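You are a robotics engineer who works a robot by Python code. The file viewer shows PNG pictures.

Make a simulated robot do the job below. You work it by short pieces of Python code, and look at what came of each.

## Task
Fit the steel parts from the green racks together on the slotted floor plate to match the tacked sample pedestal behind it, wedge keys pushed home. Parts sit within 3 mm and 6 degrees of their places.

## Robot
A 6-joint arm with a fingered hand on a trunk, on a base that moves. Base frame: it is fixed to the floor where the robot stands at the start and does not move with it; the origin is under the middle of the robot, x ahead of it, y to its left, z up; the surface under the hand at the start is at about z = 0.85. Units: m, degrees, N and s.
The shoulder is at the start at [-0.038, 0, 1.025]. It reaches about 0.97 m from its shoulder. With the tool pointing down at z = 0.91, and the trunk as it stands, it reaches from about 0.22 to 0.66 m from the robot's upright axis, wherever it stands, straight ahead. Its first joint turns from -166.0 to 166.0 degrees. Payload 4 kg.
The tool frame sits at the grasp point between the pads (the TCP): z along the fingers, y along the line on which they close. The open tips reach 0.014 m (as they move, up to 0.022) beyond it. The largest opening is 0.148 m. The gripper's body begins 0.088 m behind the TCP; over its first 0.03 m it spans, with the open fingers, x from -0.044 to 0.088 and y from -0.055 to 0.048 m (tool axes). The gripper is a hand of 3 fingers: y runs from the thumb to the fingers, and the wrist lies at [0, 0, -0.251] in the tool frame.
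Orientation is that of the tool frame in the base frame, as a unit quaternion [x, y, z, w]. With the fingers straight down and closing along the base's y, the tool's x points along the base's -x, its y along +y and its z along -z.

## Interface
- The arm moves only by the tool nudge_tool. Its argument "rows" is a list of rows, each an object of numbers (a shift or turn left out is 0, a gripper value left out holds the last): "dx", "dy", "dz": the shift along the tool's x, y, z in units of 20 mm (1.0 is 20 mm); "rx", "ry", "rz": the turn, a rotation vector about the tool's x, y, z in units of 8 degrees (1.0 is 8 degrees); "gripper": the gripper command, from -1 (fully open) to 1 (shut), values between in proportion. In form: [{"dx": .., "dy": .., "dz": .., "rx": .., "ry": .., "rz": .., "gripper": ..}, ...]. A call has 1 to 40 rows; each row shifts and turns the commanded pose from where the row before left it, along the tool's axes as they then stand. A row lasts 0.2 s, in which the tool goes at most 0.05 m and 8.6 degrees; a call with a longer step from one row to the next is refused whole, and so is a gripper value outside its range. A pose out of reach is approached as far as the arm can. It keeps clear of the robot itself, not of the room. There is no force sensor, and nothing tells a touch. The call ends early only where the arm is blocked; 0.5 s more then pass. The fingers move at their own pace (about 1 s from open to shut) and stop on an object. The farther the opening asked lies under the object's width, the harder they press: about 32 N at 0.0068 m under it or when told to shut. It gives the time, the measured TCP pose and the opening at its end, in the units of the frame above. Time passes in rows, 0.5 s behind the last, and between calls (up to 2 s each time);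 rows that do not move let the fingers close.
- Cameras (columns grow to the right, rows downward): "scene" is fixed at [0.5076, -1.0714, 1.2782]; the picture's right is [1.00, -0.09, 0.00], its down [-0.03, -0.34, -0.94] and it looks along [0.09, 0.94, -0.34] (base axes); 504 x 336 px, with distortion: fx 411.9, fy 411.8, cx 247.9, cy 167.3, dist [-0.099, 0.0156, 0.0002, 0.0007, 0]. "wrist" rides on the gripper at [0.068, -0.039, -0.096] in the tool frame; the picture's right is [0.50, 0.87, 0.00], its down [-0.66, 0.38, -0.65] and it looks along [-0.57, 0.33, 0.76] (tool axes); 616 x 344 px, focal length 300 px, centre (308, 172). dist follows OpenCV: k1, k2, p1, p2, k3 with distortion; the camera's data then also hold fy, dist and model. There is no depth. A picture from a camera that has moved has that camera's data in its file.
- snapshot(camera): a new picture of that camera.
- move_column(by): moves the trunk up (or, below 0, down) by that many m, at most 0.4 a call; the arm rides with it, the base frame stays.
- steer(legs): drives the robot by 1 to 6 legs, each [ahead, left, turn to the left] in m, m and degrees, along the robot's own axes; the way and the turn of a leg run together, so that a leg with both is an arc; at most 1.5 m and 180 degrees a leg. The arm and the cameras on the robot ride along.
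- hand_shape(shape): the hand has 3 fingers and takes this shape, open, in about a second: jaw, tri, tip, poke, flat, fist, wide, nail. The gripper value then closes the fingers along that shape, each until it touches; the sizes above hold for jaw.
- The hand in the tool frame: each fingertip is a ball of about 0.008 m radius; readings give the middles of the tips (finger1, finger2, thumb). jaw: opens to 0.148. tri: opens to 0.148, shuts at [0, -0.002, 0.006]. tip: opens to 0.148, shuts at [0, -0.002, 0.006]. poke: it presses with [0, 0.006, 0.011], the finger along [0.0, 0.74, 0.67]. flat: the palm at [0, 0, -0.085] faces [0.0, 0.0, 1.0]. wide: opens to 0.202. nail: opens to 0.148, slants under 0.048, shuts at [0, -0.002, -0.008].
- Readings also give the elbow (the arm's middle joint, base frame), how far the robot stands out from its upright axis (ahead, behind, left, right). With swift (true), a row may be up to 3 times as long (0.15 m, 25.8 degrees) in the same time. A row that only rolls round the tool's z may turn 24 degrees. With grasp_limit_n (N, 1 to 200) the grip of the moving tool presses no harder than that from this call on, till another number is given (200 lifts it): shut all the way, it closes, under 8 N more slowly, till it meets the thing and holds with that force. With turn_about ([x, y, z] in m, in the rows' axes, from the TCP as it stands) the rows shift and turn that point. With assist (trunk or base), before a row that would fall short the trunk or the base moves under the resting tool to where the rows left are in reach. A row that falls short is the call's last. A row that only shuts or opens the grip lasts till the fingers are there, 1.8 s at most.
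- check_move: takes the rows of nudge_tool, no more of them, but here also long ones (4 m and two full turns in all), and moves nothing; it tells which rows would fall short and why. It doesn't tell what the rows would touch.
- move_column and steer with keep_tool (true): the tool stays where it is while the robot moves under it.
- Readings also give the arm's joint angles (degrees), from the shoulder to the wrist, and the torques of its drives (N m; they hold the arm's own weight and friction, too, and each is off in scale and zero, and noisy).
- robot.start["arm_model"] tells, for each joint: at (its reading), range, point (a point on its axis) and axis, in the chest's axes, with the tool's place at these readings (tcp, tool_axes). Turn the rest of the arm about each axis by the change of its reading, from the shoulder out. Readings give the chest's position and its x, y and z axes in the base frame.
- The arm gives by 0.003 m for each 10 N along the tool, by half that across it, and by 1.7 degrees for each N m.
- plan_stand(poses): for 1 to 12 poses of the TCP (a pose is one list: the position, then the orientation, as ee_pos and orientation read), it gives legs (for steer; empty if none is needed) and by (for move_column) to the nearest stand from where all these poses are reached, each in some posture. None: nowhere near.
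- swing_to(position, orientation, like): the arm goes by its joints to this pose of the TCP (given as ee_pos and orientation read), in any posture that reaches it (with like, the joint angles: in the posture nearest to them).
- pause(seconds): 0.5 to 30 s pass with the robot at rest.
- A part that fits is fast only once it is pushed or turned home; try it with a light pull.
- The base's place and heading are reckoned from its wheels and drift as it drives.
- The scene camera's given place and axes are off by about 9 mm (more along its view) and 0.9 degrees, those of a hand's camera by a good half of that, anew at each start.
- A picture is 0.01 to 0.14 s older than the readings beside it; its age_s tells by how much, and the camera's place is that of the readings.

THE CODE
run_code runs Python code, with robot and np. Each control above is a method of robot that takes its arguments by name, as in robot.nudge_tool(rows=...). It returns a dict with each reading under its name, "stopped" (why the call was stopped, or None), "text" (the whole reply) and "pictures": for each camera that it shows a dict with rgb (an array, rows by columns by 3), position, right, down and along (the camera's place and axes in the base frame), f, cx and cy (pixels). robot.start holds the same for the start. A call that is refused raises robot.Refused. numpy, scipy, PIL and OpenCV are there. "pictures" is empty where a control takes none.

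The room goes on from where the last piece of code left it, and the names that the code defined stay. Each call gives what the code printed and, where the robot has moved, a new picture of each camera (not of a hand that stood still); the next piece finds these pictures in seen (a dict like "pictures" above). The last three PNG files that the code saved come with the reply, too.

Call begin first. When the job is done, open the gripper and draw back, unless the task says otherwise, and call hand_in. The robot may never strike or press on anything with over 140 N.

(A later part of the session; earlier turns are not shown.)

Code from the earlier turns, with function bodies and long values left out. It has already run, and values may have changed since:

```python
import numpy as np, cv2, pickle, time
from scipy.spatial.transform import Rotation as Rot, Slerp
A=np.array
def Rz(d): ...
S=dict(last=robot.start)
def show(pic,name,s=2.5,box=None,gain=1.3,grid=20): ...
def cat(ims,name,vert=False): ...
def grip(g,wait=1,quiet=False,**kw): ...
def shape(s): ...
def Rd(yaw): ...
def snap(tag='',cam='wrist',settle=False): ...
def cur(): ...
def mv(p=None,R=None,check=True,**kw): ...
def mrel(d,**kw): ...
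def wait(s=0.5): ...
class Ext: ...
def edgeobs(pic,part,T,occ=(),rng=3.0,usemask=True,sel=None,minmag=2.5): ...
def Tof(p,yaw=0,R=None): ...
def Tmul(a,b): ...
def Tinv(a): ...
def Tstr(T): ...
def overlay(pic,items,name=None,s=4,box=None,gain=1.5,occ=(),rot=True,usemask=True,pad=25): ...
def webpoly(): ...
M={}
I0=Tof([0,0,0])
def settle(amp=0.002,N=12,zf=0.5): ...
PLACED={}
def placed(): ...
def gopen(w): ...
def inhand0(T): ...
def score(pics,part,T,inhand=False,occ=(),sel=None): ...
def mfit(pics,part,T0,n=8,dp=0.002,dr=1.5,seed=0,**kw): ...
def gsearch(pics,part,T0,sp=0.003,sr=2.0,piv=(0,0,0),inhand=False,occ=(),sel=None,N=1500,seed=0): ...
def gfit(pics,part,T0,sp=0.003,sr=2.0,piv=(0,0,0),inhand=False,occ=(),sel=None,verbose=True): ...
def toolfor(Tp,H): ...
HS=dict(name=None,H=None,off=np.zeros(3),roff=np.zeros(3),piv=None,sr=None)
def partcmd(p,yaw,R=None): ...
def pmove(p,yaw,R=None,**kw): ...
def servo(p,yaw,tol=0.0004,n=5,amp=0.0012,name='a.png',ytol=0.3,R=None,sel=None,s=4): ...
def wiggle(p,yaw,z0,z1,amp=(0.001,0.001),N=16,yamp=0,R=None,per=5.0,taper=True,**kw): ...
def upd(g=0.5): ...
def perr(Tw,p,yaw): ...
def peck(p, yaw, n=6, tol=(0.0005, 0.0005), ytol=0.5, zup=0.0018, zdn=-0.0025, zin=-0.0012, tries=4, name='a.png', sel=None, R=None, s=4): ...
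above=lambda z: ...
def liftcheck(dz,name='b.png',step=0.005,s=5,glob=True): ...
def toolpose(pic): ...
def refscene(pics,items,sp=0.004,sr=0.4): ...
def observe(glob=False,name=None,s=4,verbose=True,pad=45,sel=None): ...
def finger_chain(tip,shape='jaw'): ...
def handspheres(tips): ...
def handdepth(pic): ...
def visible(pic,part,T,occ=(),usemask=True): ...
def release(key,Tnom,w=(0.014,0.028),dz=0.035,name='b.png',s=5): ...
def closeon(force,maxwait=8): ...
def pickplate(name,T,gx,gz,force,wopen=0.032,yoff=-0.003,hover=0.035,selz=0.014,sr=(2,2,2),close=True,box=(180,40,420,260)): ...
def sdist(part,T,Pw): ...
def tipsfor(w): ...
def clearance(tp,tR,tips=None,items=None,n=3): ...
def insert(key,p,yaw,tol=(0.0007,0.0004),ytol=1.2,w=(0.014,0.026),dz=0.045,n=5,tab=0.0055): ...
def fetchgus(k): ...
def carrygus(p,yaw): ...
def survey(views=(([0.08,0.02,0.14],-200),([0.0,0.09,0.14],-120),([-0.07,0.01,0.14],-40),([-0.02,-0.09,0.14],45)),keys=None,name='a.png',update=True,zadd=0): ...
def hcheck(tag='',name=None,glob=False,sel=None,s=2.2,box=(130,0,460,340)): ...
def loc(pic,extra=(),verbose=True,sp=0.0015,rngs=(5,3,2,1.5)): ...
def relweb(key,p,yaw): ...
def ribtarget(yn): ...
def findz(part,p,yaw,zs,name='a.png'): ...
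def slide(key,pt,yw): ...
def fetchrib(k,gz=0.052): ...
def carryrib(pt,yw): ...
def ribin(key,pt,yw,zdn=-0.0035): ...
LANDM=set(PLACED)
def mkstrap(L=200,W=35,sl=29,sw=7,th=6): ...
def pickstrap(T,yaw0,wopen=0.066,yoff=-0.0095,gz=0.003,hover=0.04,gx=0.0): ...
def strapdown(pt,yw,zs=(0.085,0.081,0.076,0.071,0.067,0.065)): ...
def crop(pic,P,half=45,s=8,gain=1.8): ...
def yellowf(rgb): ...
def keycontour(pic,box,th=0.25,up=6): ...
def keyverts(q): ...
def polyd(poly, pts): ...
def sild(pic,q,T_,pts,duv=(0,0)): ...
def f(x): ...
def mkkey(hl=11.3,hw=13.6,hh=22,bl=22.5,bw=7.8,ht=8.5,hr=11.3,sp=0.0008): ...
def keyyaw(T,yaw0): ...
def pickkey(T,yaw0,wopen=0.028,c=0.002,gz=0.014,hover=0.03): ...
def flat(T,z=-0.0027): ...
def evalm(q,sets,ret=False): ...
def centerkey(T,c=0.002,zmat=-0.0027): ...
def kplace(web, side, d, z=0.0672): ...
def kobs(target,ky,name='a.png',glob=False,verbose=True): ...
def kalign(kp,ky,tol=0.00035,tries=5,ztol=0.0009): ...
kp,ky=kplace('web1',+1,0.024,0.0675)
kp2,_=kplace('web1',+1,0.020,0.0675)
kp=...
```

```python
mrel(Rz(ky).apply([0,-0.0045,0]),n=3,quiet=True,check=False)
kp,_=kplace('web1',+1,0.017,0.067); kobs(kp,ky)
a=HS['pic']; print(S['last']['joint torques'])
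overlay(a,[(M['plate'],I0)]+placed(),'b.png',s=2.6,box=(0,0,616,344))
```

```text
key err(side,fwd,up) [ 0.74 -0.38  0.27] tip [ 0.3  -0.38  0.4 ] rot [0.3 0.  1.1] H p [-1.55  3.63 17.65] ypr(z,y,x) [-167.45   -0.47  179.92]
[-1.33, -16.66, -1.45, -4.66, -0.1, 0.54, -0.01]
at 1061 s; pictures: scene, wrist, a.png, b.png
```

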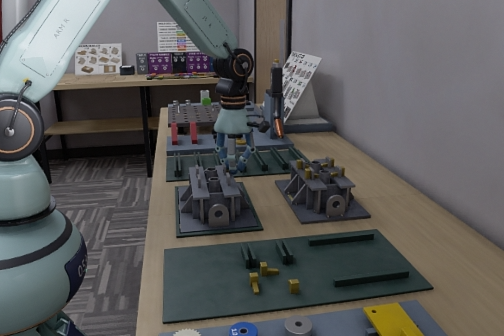

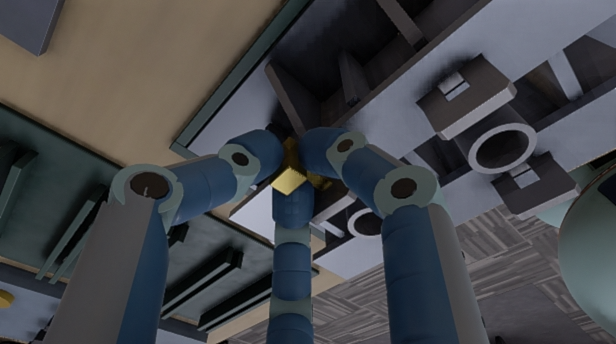

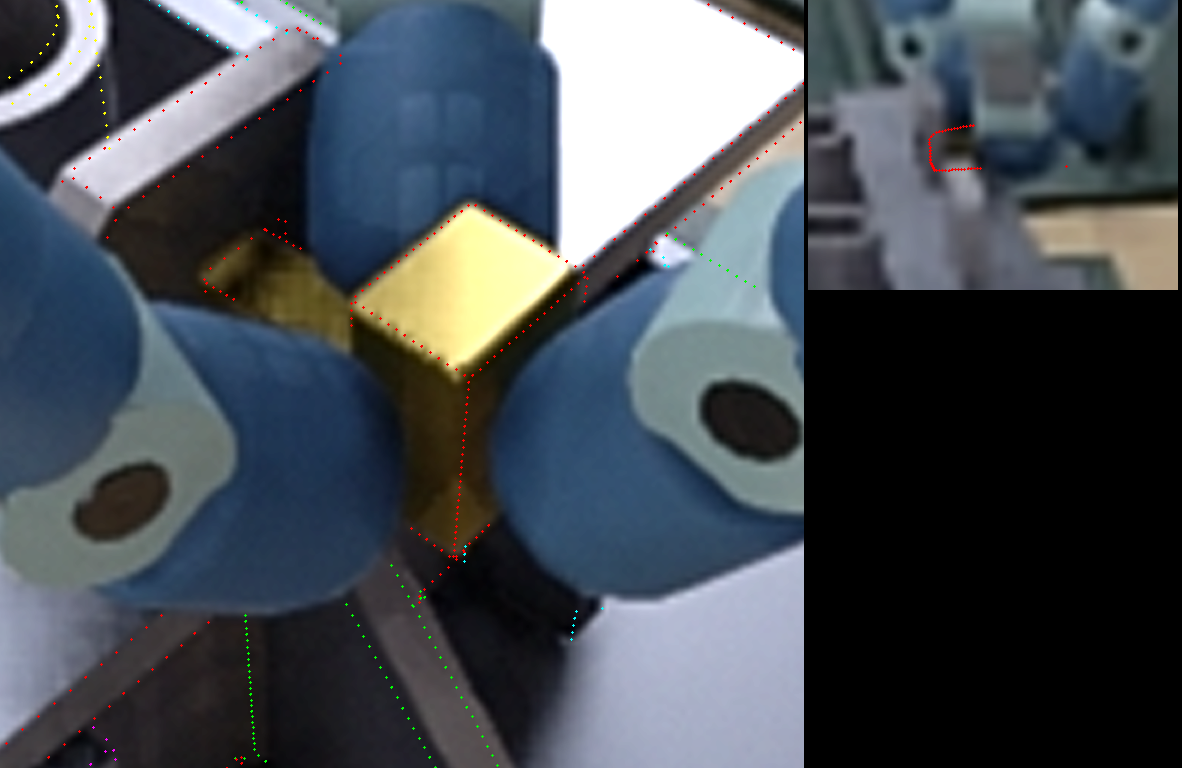

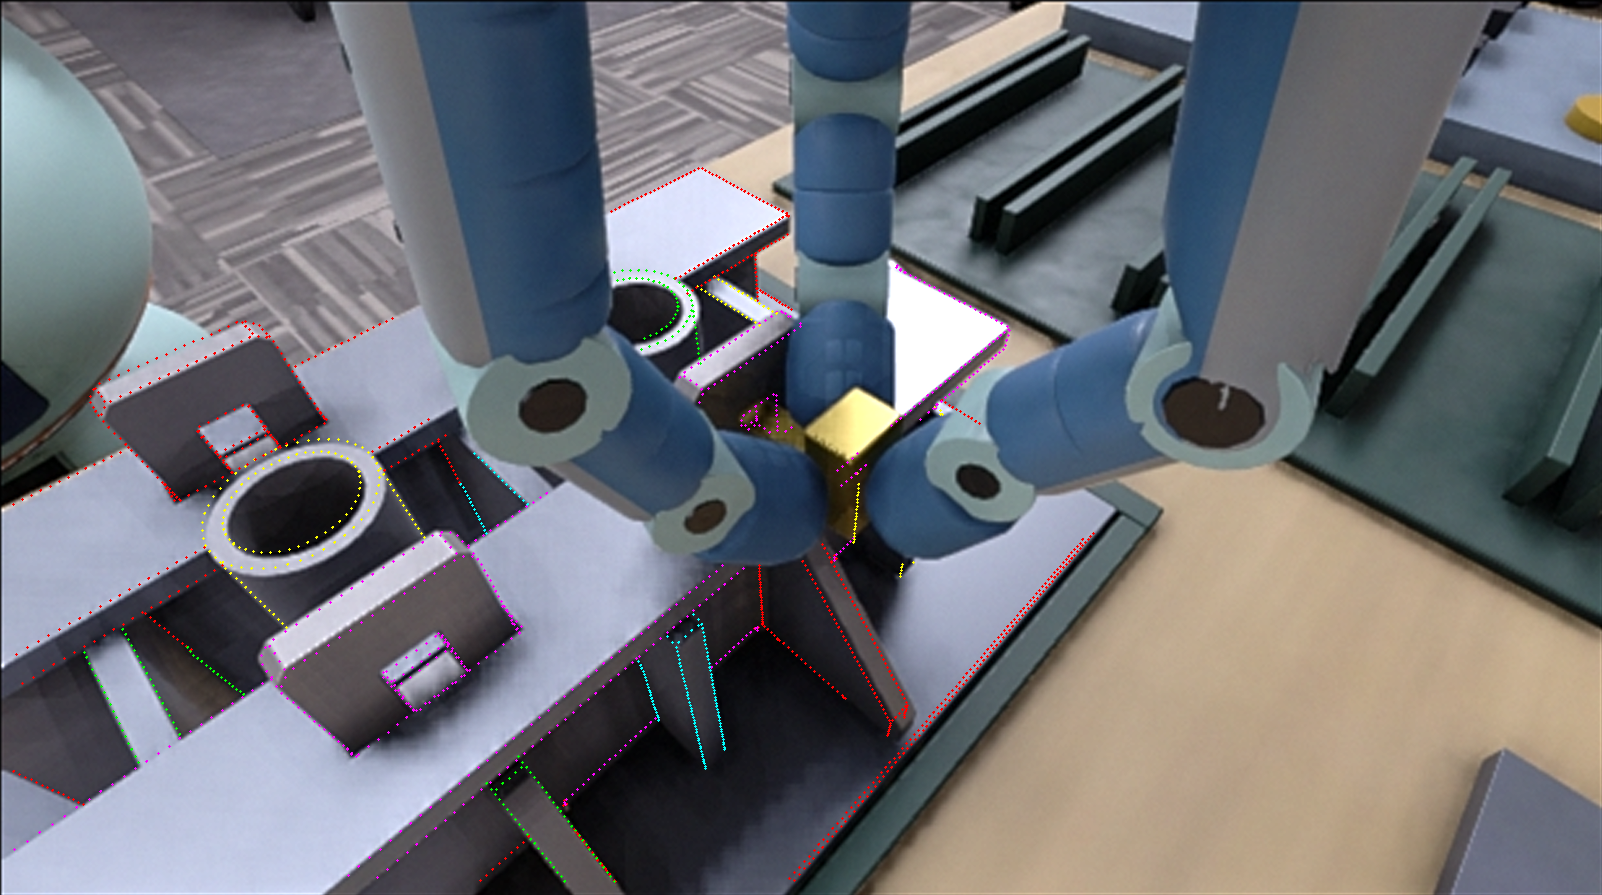

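```python
mrel(Rz(ky).apply([0,-0.0005,0]),n=2,quiet=True,check=False)
grip(1,wait=2,grasp_limit_n=3)
cp,cR=cur(); print(cp,cR.as_euler('ZYX',degrees=True))
mv(cp,Rz(-7)*cR,n=5,quiet=True,check=False)
H0=HS['H']; HS['H']=Tmul(Tinv(toolpose(snap())),HS['Tw']); HS['H']=(H0[0],HS['H'][1])
kobs(kp,ky,'a.png',glob=True); print(S['last']['joint torques'],S['last']['fingertips'])
```

```text
g 1 w 0.0113 tips [[0.0107, 0.007, 0.0061], [-0.0126, 0.007, 0.0062], [0.0001, -0.0134, 0.0067]] None
[0.0577 0.033  0.0857] [ -76.0764    0.5368 -179.6938]
 key err(side,fwd,up) [-0.68  1.14 -1.08] tip [ 0.93  1.08 -1.6 ] rot [-1.3  0.5 -4.1] H p [-1.69  4.43 18.81] ypr(z,y,x) [-168.42   -1.06  178.62]
[-1.55, -17.95, -1.39, -5.0, 0.17, -0.02, 0.05] [[0.0126, 0.0061, 0.0061], [-0.0123, 0.0077, 0.006], [0.0001, -0.0134, 0.0067]]
at 1064 s; pictures: scene, wrist, a.png
```

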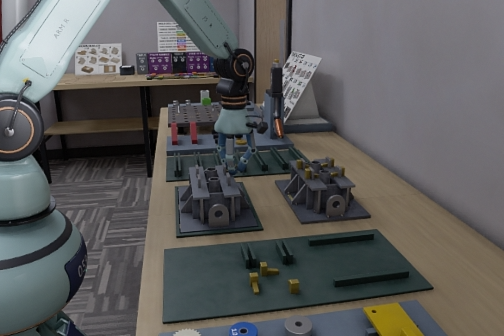

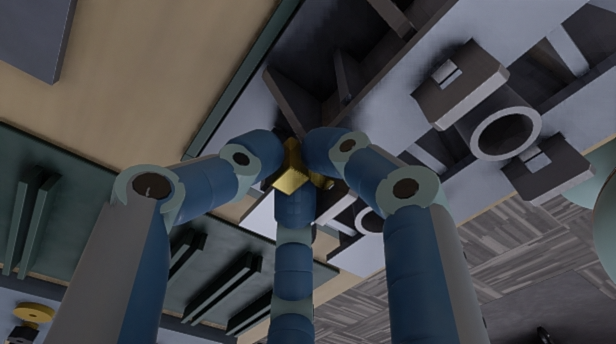

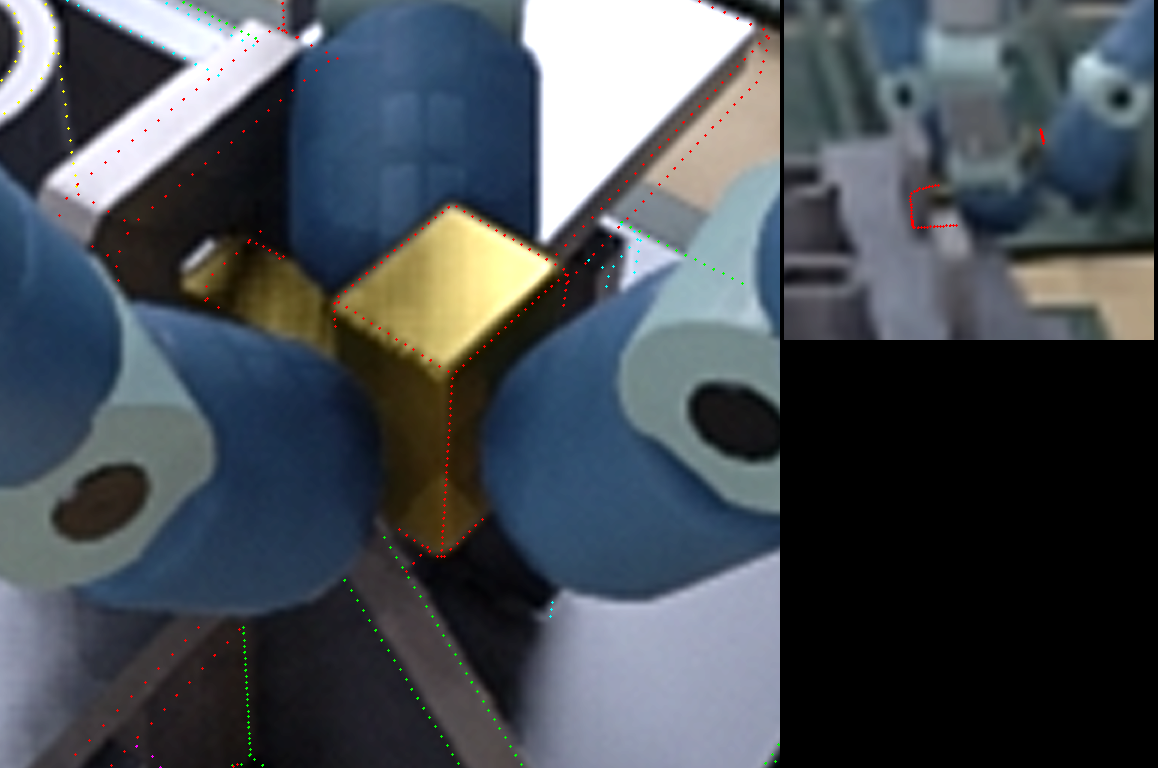

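```python
def webcheck(a,web='web1',strap='strap1',name='b.png',extra=()):
    keep=set(LANDM); LANDM.difference_update({web,strap,'rib1','rib2','rib3'})
    a.pop('fix',None); loc(a,extra=list(extra)); LANDM.update(keep)
    res={}
    for k in (web,strap):
        occ=[(M[j.rstrip('0123456789ABCD')],T) for j,T in PLACED.items() if j!=k]+[(M['plate'],I0)]+list(extra)
        print(k,end=' '); res[k]=gfit([a],M[k[:-1]],PLACED[k],sp=[0.0008,0.0005,0.0003] if k==web else [0.0015,0.0005,0.0004],sr=[1.5,0.2,0.2],occ=occ,sel=above(0.002))
    if name: overlay(a,[(M['plate'],I0)]+[(M[j.rstrip('0123456789ABCD')],res.get(j,T)) for j,T in PLACED.items()]+list(extra),name,s=2.6,box=(0,0,616,344))
    return res
res=webcheck(HS['pic'],extra=[(M['key'],HS['Tw'])])
print(Tstr(Tmul(toolpose(HS['pic']),HS['H'])))
```

```text
loc: true-cmd [ 0.45  0.25 -1.16] [ 0.15 -0.02  0.34]
web1 fit p [34.45  0.12 -0.38] ypr(z,y,x) [-90.04   0.08   1.39] n [188] rms 0.24 sd [0.19 0.47 0.17] [0.33 0.14 0.13]
strap1 fit p [33.42  0.19 60.09] ypr(z,y,x) [-90.17  -0.05   2.  ] n [130] rms 0.13 sd [0.29 0.2  0.24] [0.42 0.14 0.13]
p [53.58 34.56 65.76] ypr(z,y,x) [85.75  0.41 -1.36]
at 1064 s; pictures: b.png
```

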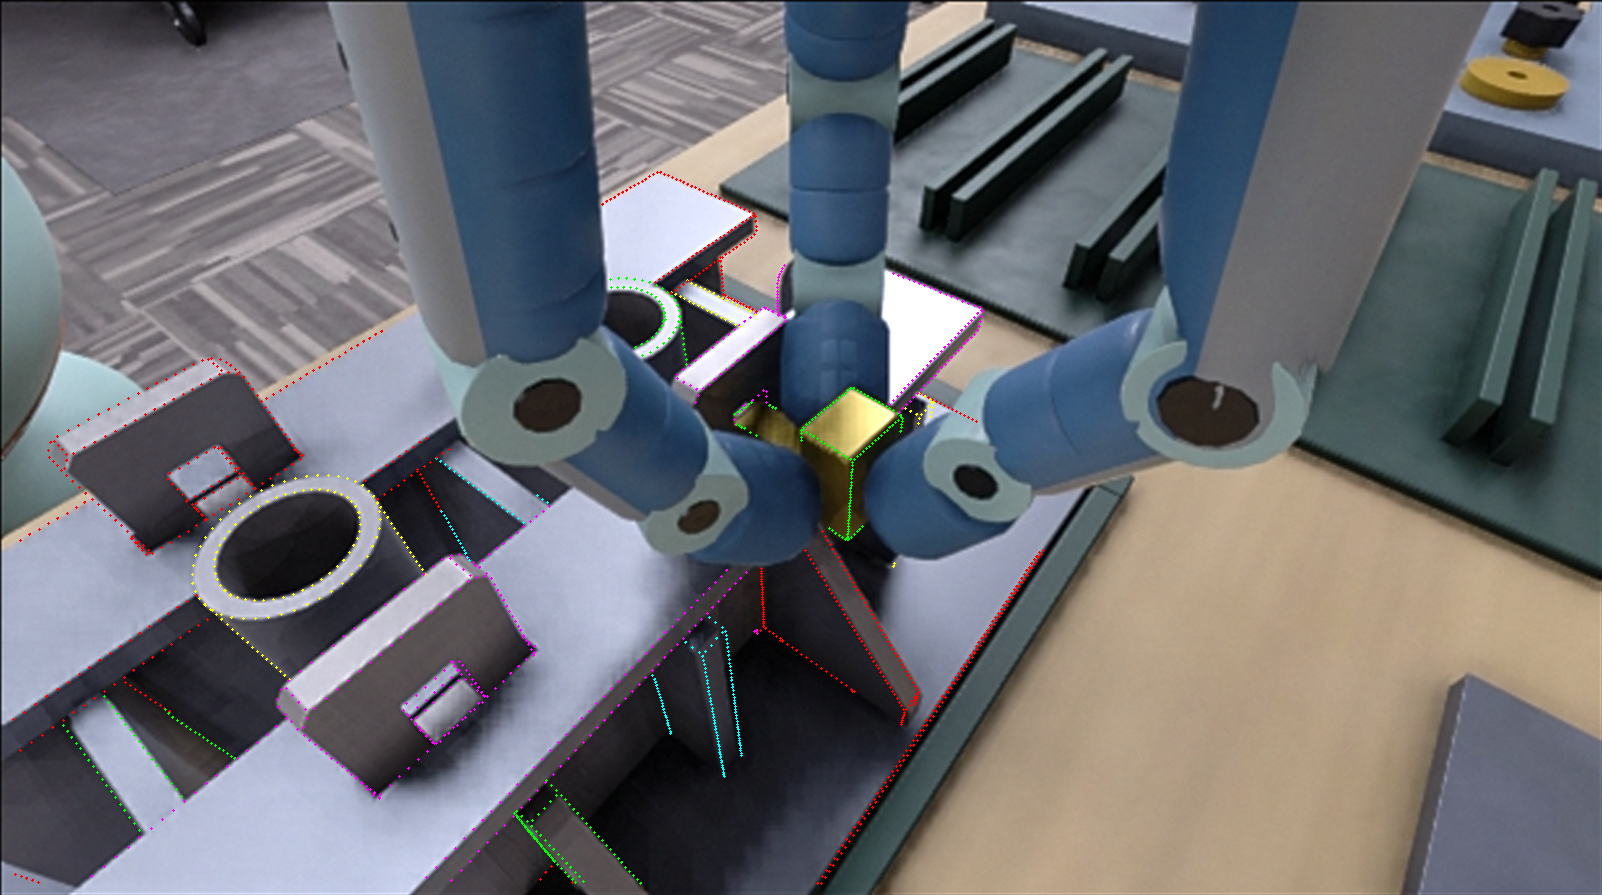

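```python
tips0=[[0.012,0.007,0.006],[-0.012,0.007,0.006],[0,-0.0133,0.006]]
def dmin(skew=0,pitch=0,gz=0.014,front=0.0037):
    for d in np.arange(0.024,0.004,-0.0005):
        kp_,ky_=kplace('web1',1,d,0.066); Tk_=Tof(kp_,ky_)
        tR=Rz(ky_)*Rot.from_euler('x',pitch,degrees=True)*Rz(skew)*Rd(0)
        hc=Tk_[0]+Tk_[1]@A([0,-0.0054,gz]); tp=hc-tR.apply([0,front-0.0054,0.006])
        c=clearance(tp,tR,tips0,items={'web1':PLACED['web1']})[0]
        if c[0]<0: return round(d*1e3,1),c[2]
for gz in (0.012,0.014,0.017,0.019):
    print(gz,[(s_,p_,dmin(s_,p_,gz)) for s_,p_ in ((13,0),(6,0),(0,0),(0,8),(0,15),(13,15))])
tp=toolpose(HS['pic']); print(clearance(tp[0],Rot.from_matrix(tp[1]),items=res))
```

```text
0.012 [(13, 0, (np.float64(22.0), 'f1.0.7')), (6, 0, (np.float64(17.5), 'f1.0.5')), (0, 0, (np.float64(14.5), 'f1.0.3')), (0, 8, (np.float64(13.5), 'f1.0.3')), (0, 15, (np.float64(13.0), 'f1.0.2')), (13, 15, (np.float64(18.0), 'f1.0.5'))]
0.014 [(13, 0, (np.float64(21.5), 'f1.0.6')), (6, 0, (np.float64(17.5), 'f1.0.5')), (0, 0, (np.float64(14.5), 'f1.0.3')), (0, 8, (np.float64(13.5), 'f1.0.3')), (0, 15, (np.float64(13.0), 'f1.0.2')), (13, 15, (np.float64(17.5), 'f1.0.4'))]
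0.017 [(13, 0, (np.float64(20.5), 'f1.0.5')), (6, 0, (np.float64(17.0), 'f1.0.4')), (0, 0, (np.float64(14.5), 'f1.0.3')), (0, 8, (np.float64(13.5), 'f1.0.2')), (0, 15, (np.float64(12.5), 'f1.0.2')), (13, 15, (np.float64(16.5), 'f1.0.3'))]
0.019 [(13, 0, (np.float64(19.5), 'f1.0.5')), (6, 0, (np.float64(16.5), 'f1.0.3')), (0, 0, (np.float64(14.0), 'f1.0.2')), (0, 8, (np.float64(13.0), 'f1.0.2')), (0, 15, (np.float64(12.5), 'f1.0.2')), (13, 15, (np.float64(16.0), 'f1.0.2'))]
[(-0.8, 'web1', 'f1.0.6'), (3.1, 'strap1', 'f0.0.0')]
at 1064 s; pictures: none, as the robot has not moved
```

```python
grip(1,wait=2,grasp_limit_n=1.5)
cp,cR=cur()
mv(cp+[0,0.0005,0],Rz(-7)*cR,n=6,quiet=True,check=False)
def kglob(name='a.png',web='web1',strap='strap1',sr=(3,3,6)):
    a=snap(); keep=set(LANDM); LANDM.difference_update({web,strap,'rib1','rib2','rib3'})
    loc(a,extra=[(M['key'],Tmul(toolpose(a),HS['H']))],verbose=False); LANDM.update(keep)
    res={}
    ex=[(M['key'],Tmul(toolpose(a),HS['H']))]
    for k in (web,strap):
        occ=[(M[j.rstrip('0123456789ABCD')],T) for j,T in PLACED.items() if j!=k]+[(M['plate'],I0)]+ex
        res[k]=gfit([a],M[k[:-1]],PLACED[k],sp=[0.0005,0.0005,0.0003] if k==web else [0.0015,0.0005,0.0004],sr=[1.5,0.2,0.2],occ=occ,sel=above(0.002),verbose=False)
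    items=[(M[j.rstrip('0123456789ABCD')],res.get(j,T)) for j,T in PLACED.items()]
    Hn=gfit([a],M['key'],HS['H'],sp=[0.0007,0.001,0.0004],sr=list(sr),piv=HS['piv'],inhand=True,occ=items,verbose=False)
    HS['H']=Hn; Tw=Tmul(toolpose(a),Hn); HS['pic']=a; HS['Tw']=Tw
    Tr=Tmul(Tinv(res[web]),Tw)
    print('web',Tstr(res[web]),'strap',Tstr(res[strap])); print('key',Tstr(Tw),'H',Tstr(Hn)); print('  key in web frame',Tstr(Tr))
    tp=toolpose(a); print('  clr',clearance(tp[0],Rot.from_matrix(tp[1]),items=res),S['last']['joint torques'][:4],S['last']['fingertips'])
    overlay(a,[(M['key'],Tw)]+items,name,s=6,pad=40)
    return res
res=kglob()
```

```text
g 1 w 0.0119 tips [[0.0126, 0.0061, 0.0061], [-0.0139, 0.0078, 0.0059], [0.0001, -0.0134, 0.0067]] None
web p [34.48  0.19 -0.48] ypr(z,y,x) [-89.84   0.09  -0.13] strap p [34.94  0.27 60.07] ypr(z,y,x) [-90.04   0.04   0.19]
key p [54.1  34.29 66.35] ypr(z,y,x) [85.66  2.57 -1.74] H p [-0.22  3.63 18.91] ypr(z,y,x) [-175.61   -3.11  178.22]
  key in web frame p [-34.16  19.57  66.83] ypr(z,y,x) [175.5    2.65  -1.88]
  clr [(0.5, 'web1', 'f1.0.4'), (4.2, 'strap1', 'f0.0.0')] [-2.27, -17.73, -1.51, -5.67] [[0.0132, 0.0072, 0.006], [-0.0121, 0.0076, 0.0057], [0.0001, -0.0138, 0.0067]]
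at 1066 s; pictures: scene, wrist, a.png
```

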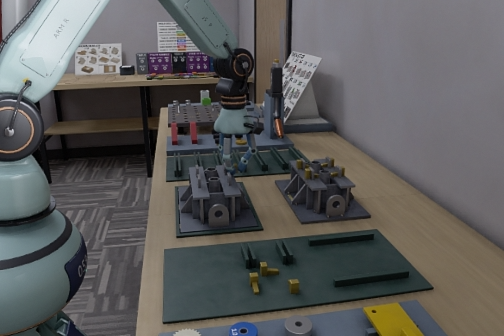

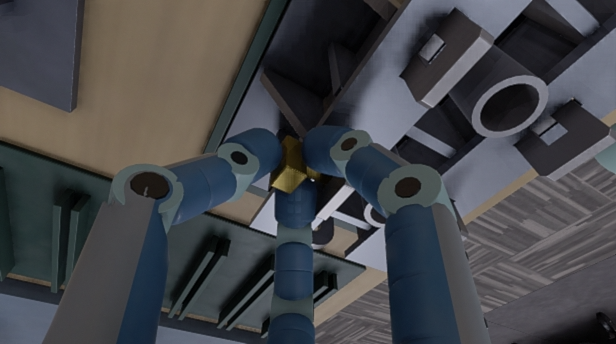

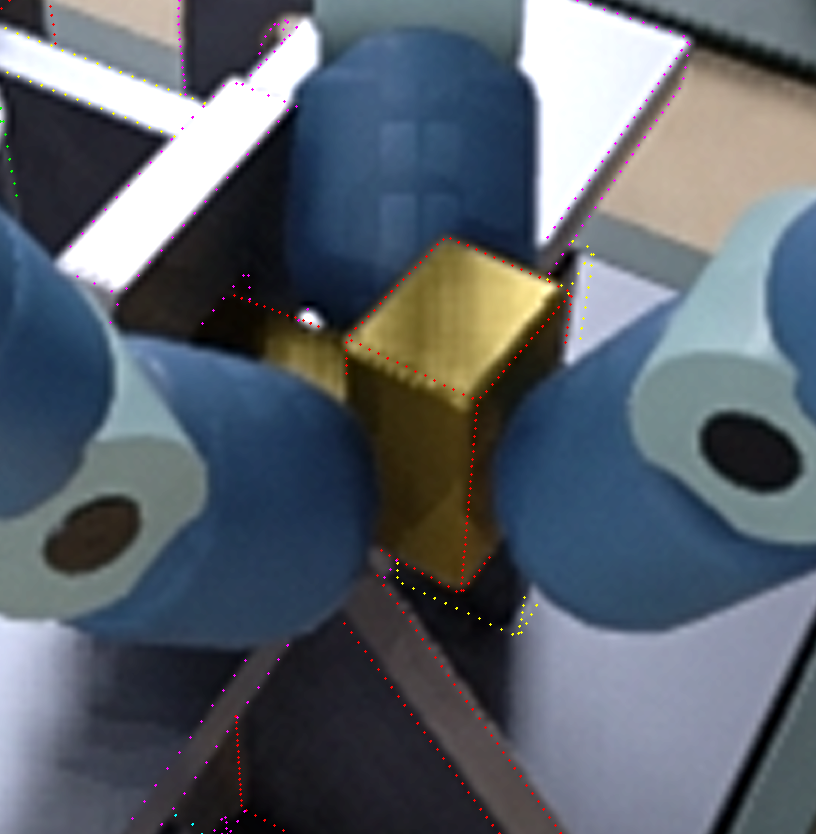

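```python
mrel([-0.0025,0.001,0],n=4,quiet=True,check=False)
res=kglob()
```

```text
web p [34.44  0.23 -0.52] ypr(z,y,x) [-89.93   0.11  -0.12] strap p [34.92  0.29 60.07] ypr(z,y,x) [-90.06   0.01   0.25]
key p [52.34 34.76 65.89] ypr(z,y,x) [88.26  2.69 -0.37] H p [ 0.13  3.48 18.96] ypr(z,y,x) [-178.22   -3.27  179.65]
  key in web frame p [-34.63  17.8   66.39] ypr(z,y,x) [178.18   2.79  -0.5 ]
  clr [(-0.2, 'web1', 'f1.0.3'), (3.5, 'strap1', 'f1.0.0')] [-1.94, -17.73, -1.47, -5.04] [[0.012, 0.0069, 0.0062], [-0.0126, 0.0072, 0.0065], [0.0001, -0.0138, 0.0067]]
at 1067 s; pictures: scene, wrist, a.png
```

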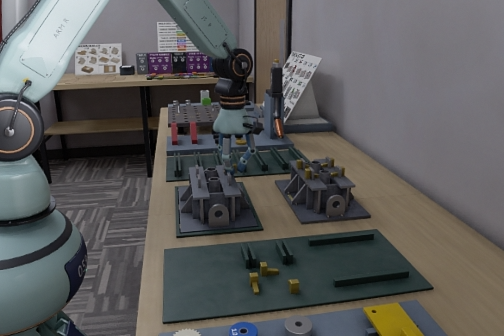

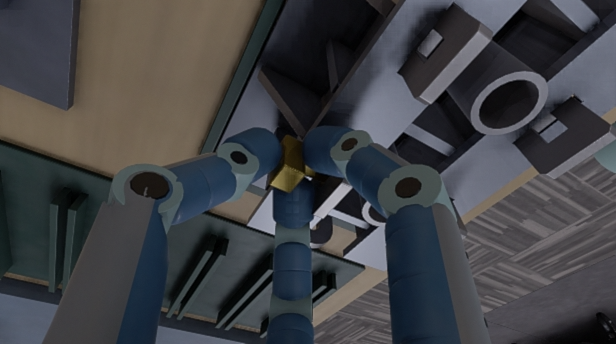

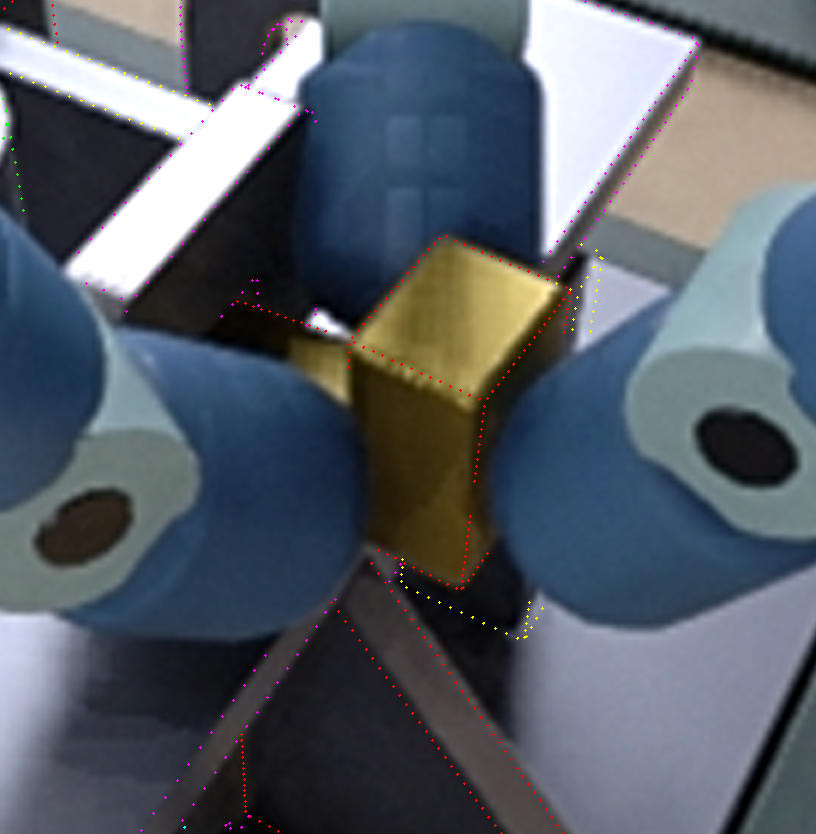

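```python
mrel([-0.001,0,0],n=2,quiet=True,check=False)
grip(gopen(0.0175),wait=1,grasp_limit_n=10)
mrel([0.002,0,0],n=2,quiet=True,check=False)
a1=snap(); Tk0=HS['Tw']
mrel([0,0,0.024],step=0.004,quiet=True,check=False)
def keylook(Tk0,web='web1',strap='strap1',name='a.png',sp=(0.002,0.001,0.0004),sr=(2,2,3),s=6):
    a=snap(); loc(a,extra=[(M['key'],Tk0)],verbose=False)
    Tk=gfit([a],M['key'],Tk0,sp=list(sp),sr=list(sr),occ=placed())
    if name: overlay(a,[(M['key'],Tk)]+placed(),name,s=s,pad=40)
    return Tk,a
Tk,a=keylook(Tk0)
show(a1,'b.png',s=5,box=(220,100,380,240))
```

```text
g 0.7635135135135135 w 0.0175 tips [[0.0151, 0.0081, 0.0056], [-0.0153, 0.008, 0.0059], [-0.0002, -0.0172, 0.0057]] None
fit p [51.83 35.26 65.79] ypr(z,y,x) [88.45 -0.21  0.98] n [148] rms 0.13 sd [0.27 0.12 0.38] [0.5  0.81 0.8 ]
at 1071 s; pictures: scene, wrist, a.png, b.png
```

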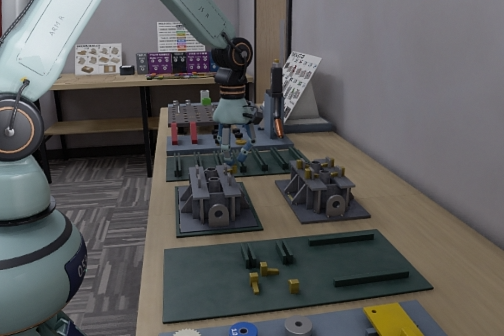

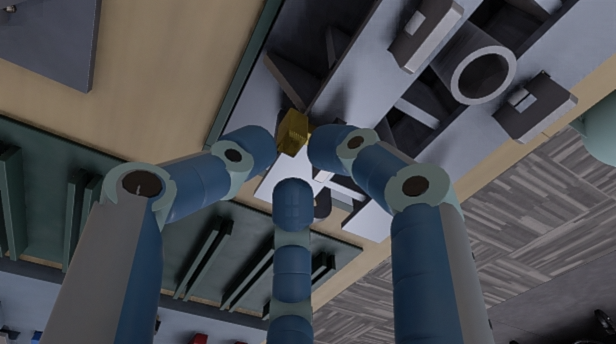

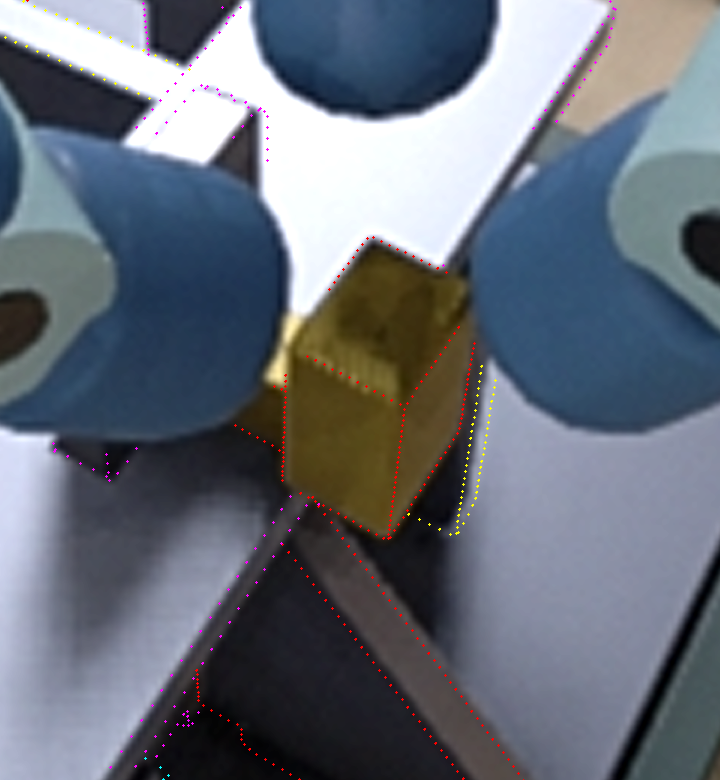

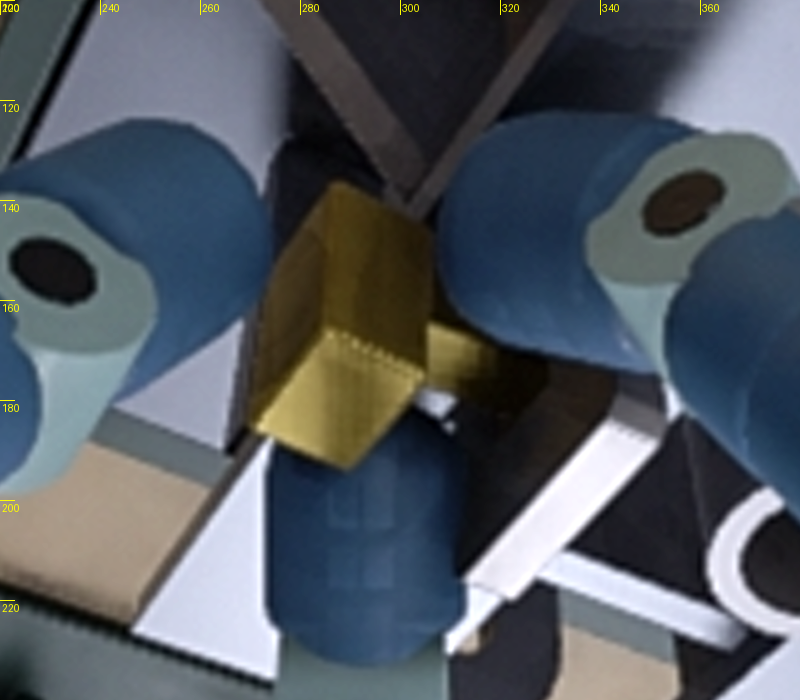

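```python
KEYS={'keyA':Tk}
mv([0.085,0.0353,0.14],90,step=0.01)
shape('poke'); r=wait(0.6); print(S['last']['fingertips'])
a=snap(); sc=snap('','scene'); show(sc,'a.png',s=6,box=(190,80,310,210))
```

```text
t 1072 p [ 84.7  35.2 140. ] err [-0.3 -0.1 -0. ] erot [0.01 0.16 0.11] w 0.0159 
poke 0.0 [[0.0156, 0.0095, -0.0317], [-0.0148, 0.0076, -0.0311], [-0.0004, 0.0038, 0.005]]
[[0.0154, 0.0096, -0.0322], [-0.0162, 0.0098, -0.0323], [-0.0004, -0.0003, 0.0061]]
at 1075 s; pictures: scene, wrist, a.png
```

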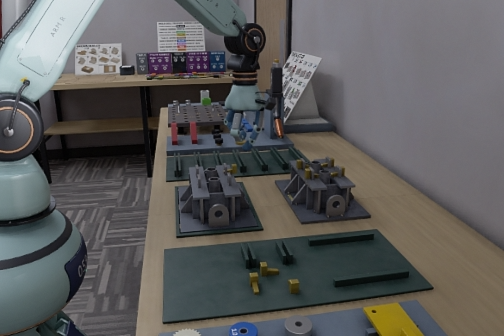

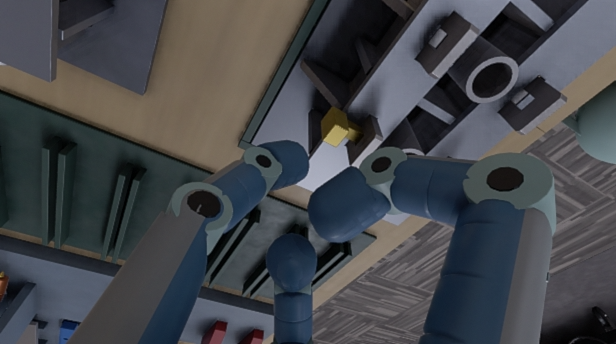

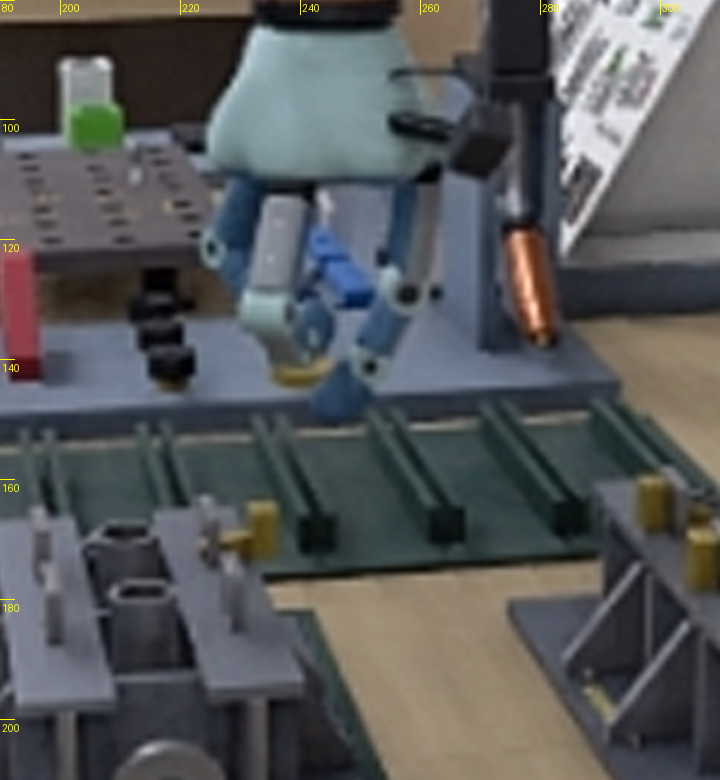

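```python
def look2(Tk0,web,strap,name='a.png',dx=0.003):
    a=snap(); keep=set(LANDM); LANDM.difference_update({web,strap,'rib1','rib2','rib3'})
    ex=[(M['key'],Tk0)]
    loc(a,extra=ex,verbose=False); LANDM.update(keep); res={}
    for k in (web,strap):
        occ=[(M[j.rstrip('0123456789ABCD')],T) for j,T in PLACED.items() if j!=k]+[(M['plate'],I0)]+ex
        res[k]=gfit([a],M[k[:-1]],PLACED[k],sp=[0.0005,0.0005,0.0003] if k==web else [0.0015,0.0005,0.0004],sr=[1.5,0.2,0.2],occ=occ,sel=above(0.002),verbose=False)
    items=[(M[j.rstrip('0123456789ABCD')],res.get(j,T)) for j,T in PLACED.items()]
    Tk=gfit([a],M['key'],Tk0,sp=[dx,0.0004,0.0003],sr=[1,1,1.5],occ=items,verbose=False)
    Tr=Tmul(Tinv(res[web]),Tk); tp=toolpose(a)
    print('tcp',np.round(tp[0]*1e3,1),'| key',Tstr(Tk),'| gap %.1f'%(abs(Tr[0][1])*1e3-3),'| web x %.1f lean %.1f'%(res[web][0][0]*1e3,Rot.from_matrix(res[web][1]).as_euler('ZYX',degrees=True)[2]),'tq',S['last']['joint torques'][:4],S['last']['fingertips'][2])
    if name:
        sc=snap('','scene'); sc['mate']=a
        cat([overlay(a,[(M['key'],Tk)]+items,None,s=5,pad=55),overlay(sc,[(M['key'],Tk)],None,s=10,pad=22)],name)
    return Tk,abs(Tr[0][1])-0.003,res,a
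mv([0.079,0.0353,0.105],90,step=0.01); mv([0.079,0.0353,0.082],90,step=0.005); settle(0.001,8)
Tk,gap,res,a=look2(Tk,'web1','strap1')
off=cur()[0]-toolpose(a)[0]; print(off)
```

```text
t 1076 p [ 78.1  34.7 102.5] err [-0.9 -0.6 -2.5] erot [0.01 0.16 0.11] w 0.0 
t 1077 p [79.9 36.5 82.3] err [0.9 1.2 0.3] erot [0.01 0.16 0.11] w 0.0 
tcp [76.8 36.1 81.2] | key p [52.8  44.27 65.68] ypr(z,y,x) [88.13 -0.64  0.87] | gap 17.1 | web x 34.2 lean 1.4 tq [-1.52, -18.07, -1.54, -5.76] [-0.0004, -0.0003, 0.0061]
[ 0.0022 -0.0008  0.0008]
at 1079 s; pictures: scene, wrist, a.png
```

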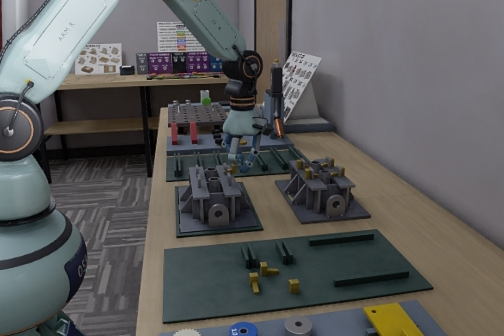

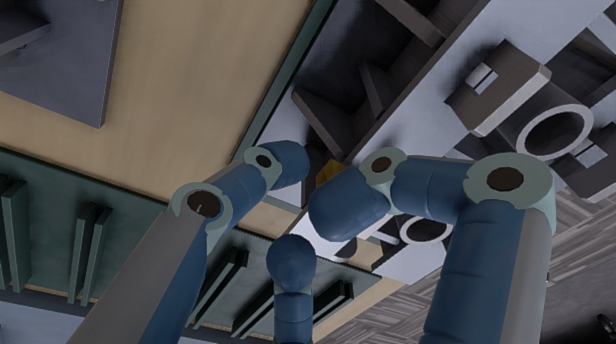

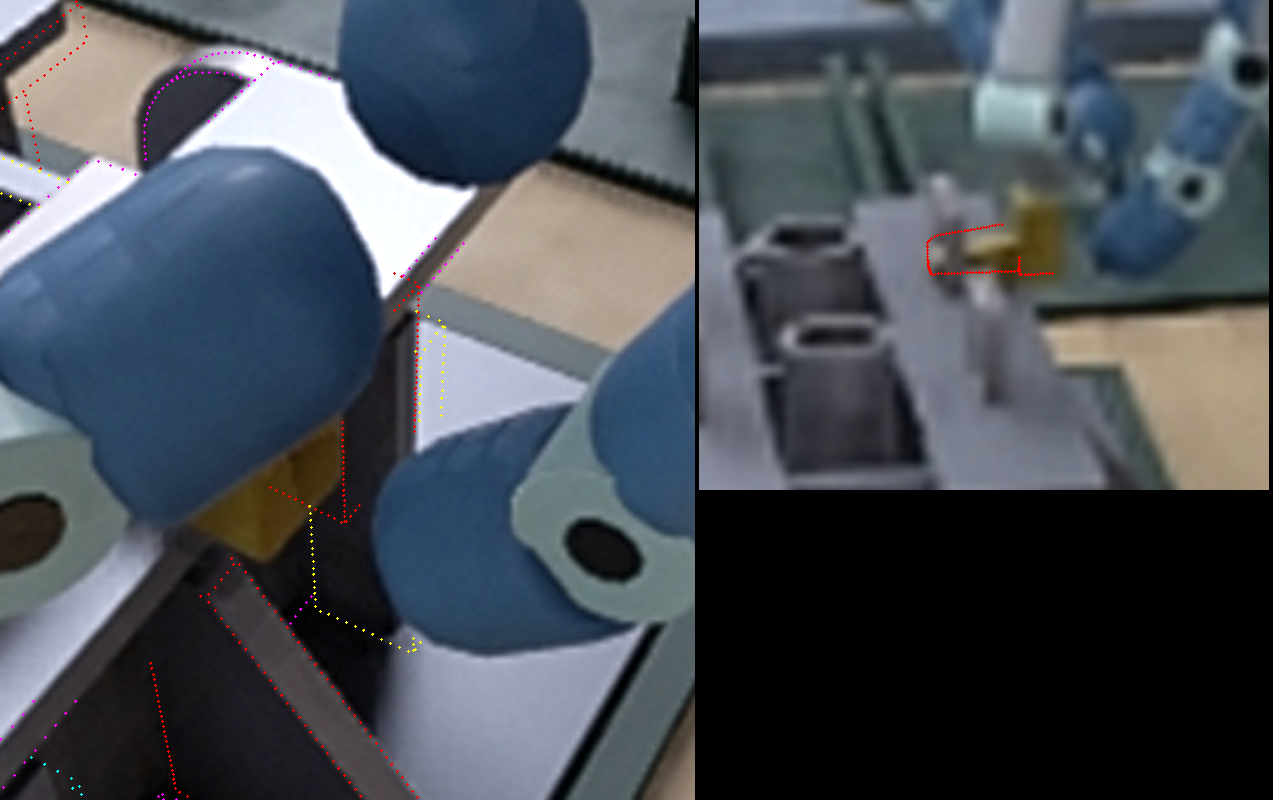

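```python
Tk=KEYS['keyA']
a.pop('fix',None); loc(a,extra=[(M['key'],Tk)])
overlay(a,[(M['key'],Tk),(M['plate'],I0)]+placed(),'a.png',s=2.6,box=(0,0,616,344))
```

```text
loc: true-cmd [ 0.09  0.67 -1.42] [-0.   -0.07  0.08]
at 1079 s; pictures: a.png
```

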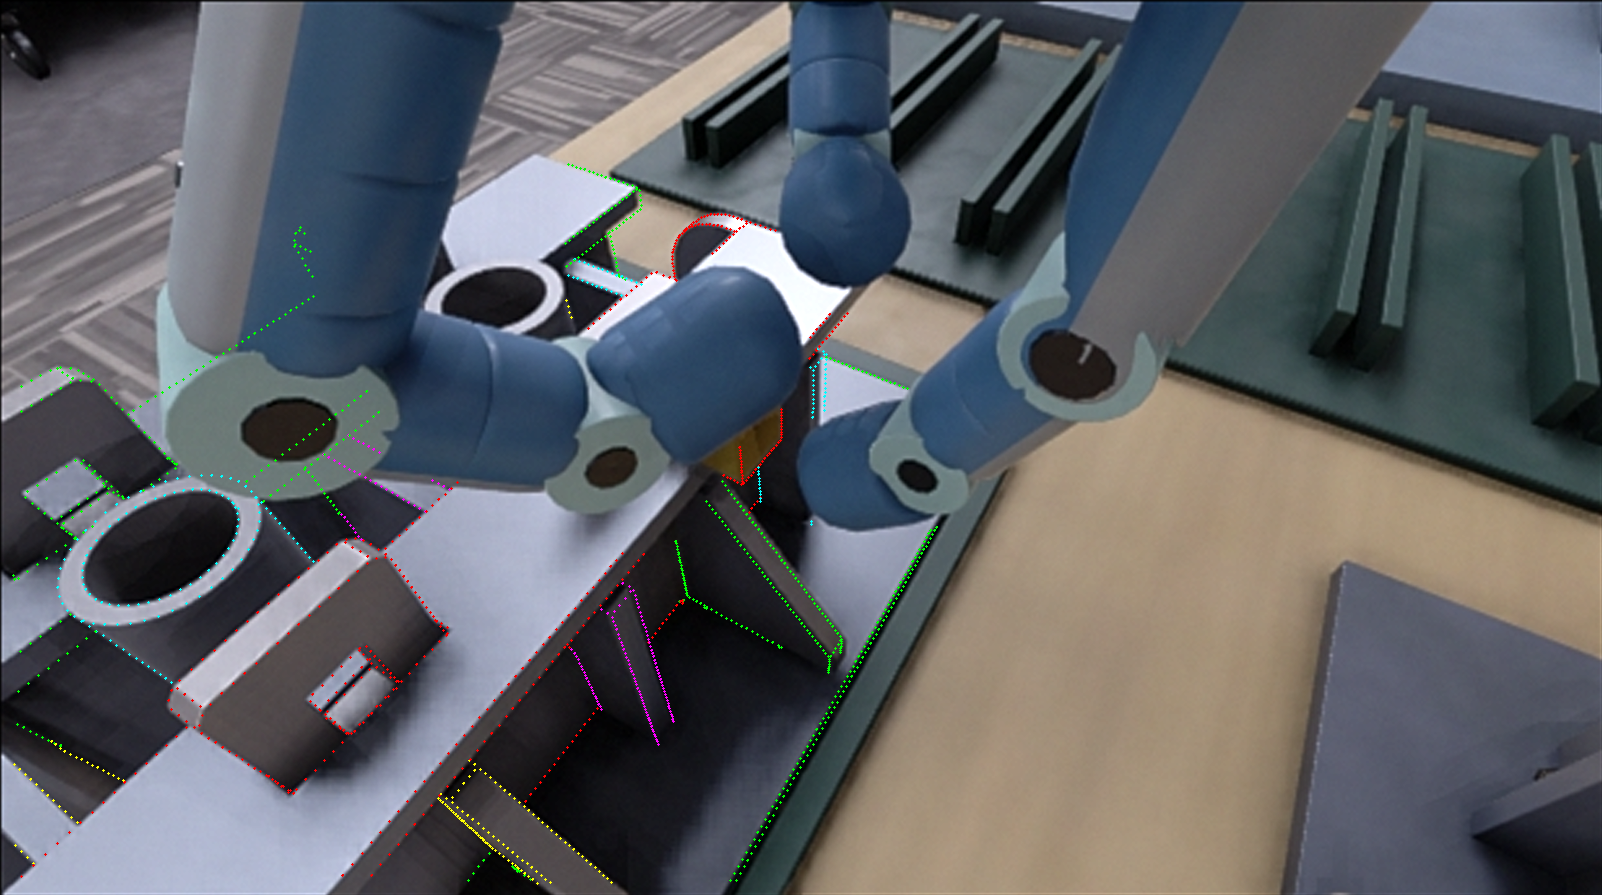

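```python
def look3(Tk0,web,strap,name='a.png',dy=0.0015):
    a=snap(); ex=[(M['key'],Tk0)]
    loc(a,extra=ex,verbose=False); res={}
    for k in (web,):
        occ=[(M[j.rstrip('0123456789ABCD')],T) for j,T in PLACED.items() if j!=k]+[(M['plate'],I0)]+ex
        res[k]=gfit([a],M[k[:-1]],PLACED[k],sp=[0.0003,0.0004,0.0002],sr=[1.5,0.1,0.1],occ=occ,sel=above(0.002),verbose=False)
    items=[(M[j.rstrip('0123456789ABCD')],res.get(j,T)) for j,T in PLACED.items()]
    Tk=gfit([a],M['key'],Tk0,sp=[0.0003,dy,0.0002],sr=[0.5,0.5,1.0],occ=items,verbose=False)
    Tr=Tmul(Tinv(res[web]),Tk); tp=toolpose(a)
    print('cmd',np.round(cur()[0]*1e3,1),'tcp',np.round(tp[0]*1e3,1),'| key',Tstr(Tk),'| gap %.1f'%(abs(Tr[0][1])*1e3-3),'| web x %.1f lean %.1f'%(res[web][0][0]*1e3,Rot.from_matrix(res[web][1]).as_euler('ZYX',degrees=True)[2]),'tq',S['last']['joint torques'][:4],S['last']['fingertips'][2])
    if name:
        sc=snap('','scene'); sc['mate']=a
        cat([overlay(a,[(M['key'],Tk)]+items,None,s=3.2,box=(220,30,520,280)),overlay(sc,[(M['key'],Tk)],None,s=10,pad=22)],name)
    return Tk,abs(Tr[0][1])-0.003,res,a
for x in (0.070,0.066,0.062):
    mv([x,0.035,0.082],90,step=0.0015,quiet=True,check=False)
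    Tg=Tof([min(Tk[0][0],x-0.019),0.0353,0.066],89.5)
    Tk,gap,res,a=look3(Tg,'web1','strap1')
```

```text
cmd [70. 35. 82.] tcp [70.5 35.8 81.9] | key p [51.61 35.17 65.95] ypr(z,y,x) [88.87 -0.31 -0.33] | gap 13.8 | web x 34.7 lean -0.1 tq [-1.58, -17.41, -1.07, -5.31] [-0.0004, -0.0003, 0.0061]
cmd [66. 35. 82.] tcp [67.7 36.3 81. ] | key p [48.78 35.37 65.96] ypr(z,y,x) [89.45 -0.12 -0.1 ] | gap 10.9 | web x 34.7 lean -0.1 tq [-2.02, -17.97, -1.31, -4.92] [-0.0004, -0.0003, 0.0061]
cmd [62. 35. 82.] tcp [63.8 35.8 80.5] | key p [44.75 35.21 65.96] ypr(z,y,x) [89.24 -0.15 -0.13] | gap 6.9 | web x 34.7 lean -0.1 tq [-1.75, -18.31, -1.27, -5.02] [-0.0004, -0.0003, 0.0061]
at 1083 s; pictures: scene, wrist, a.png
```

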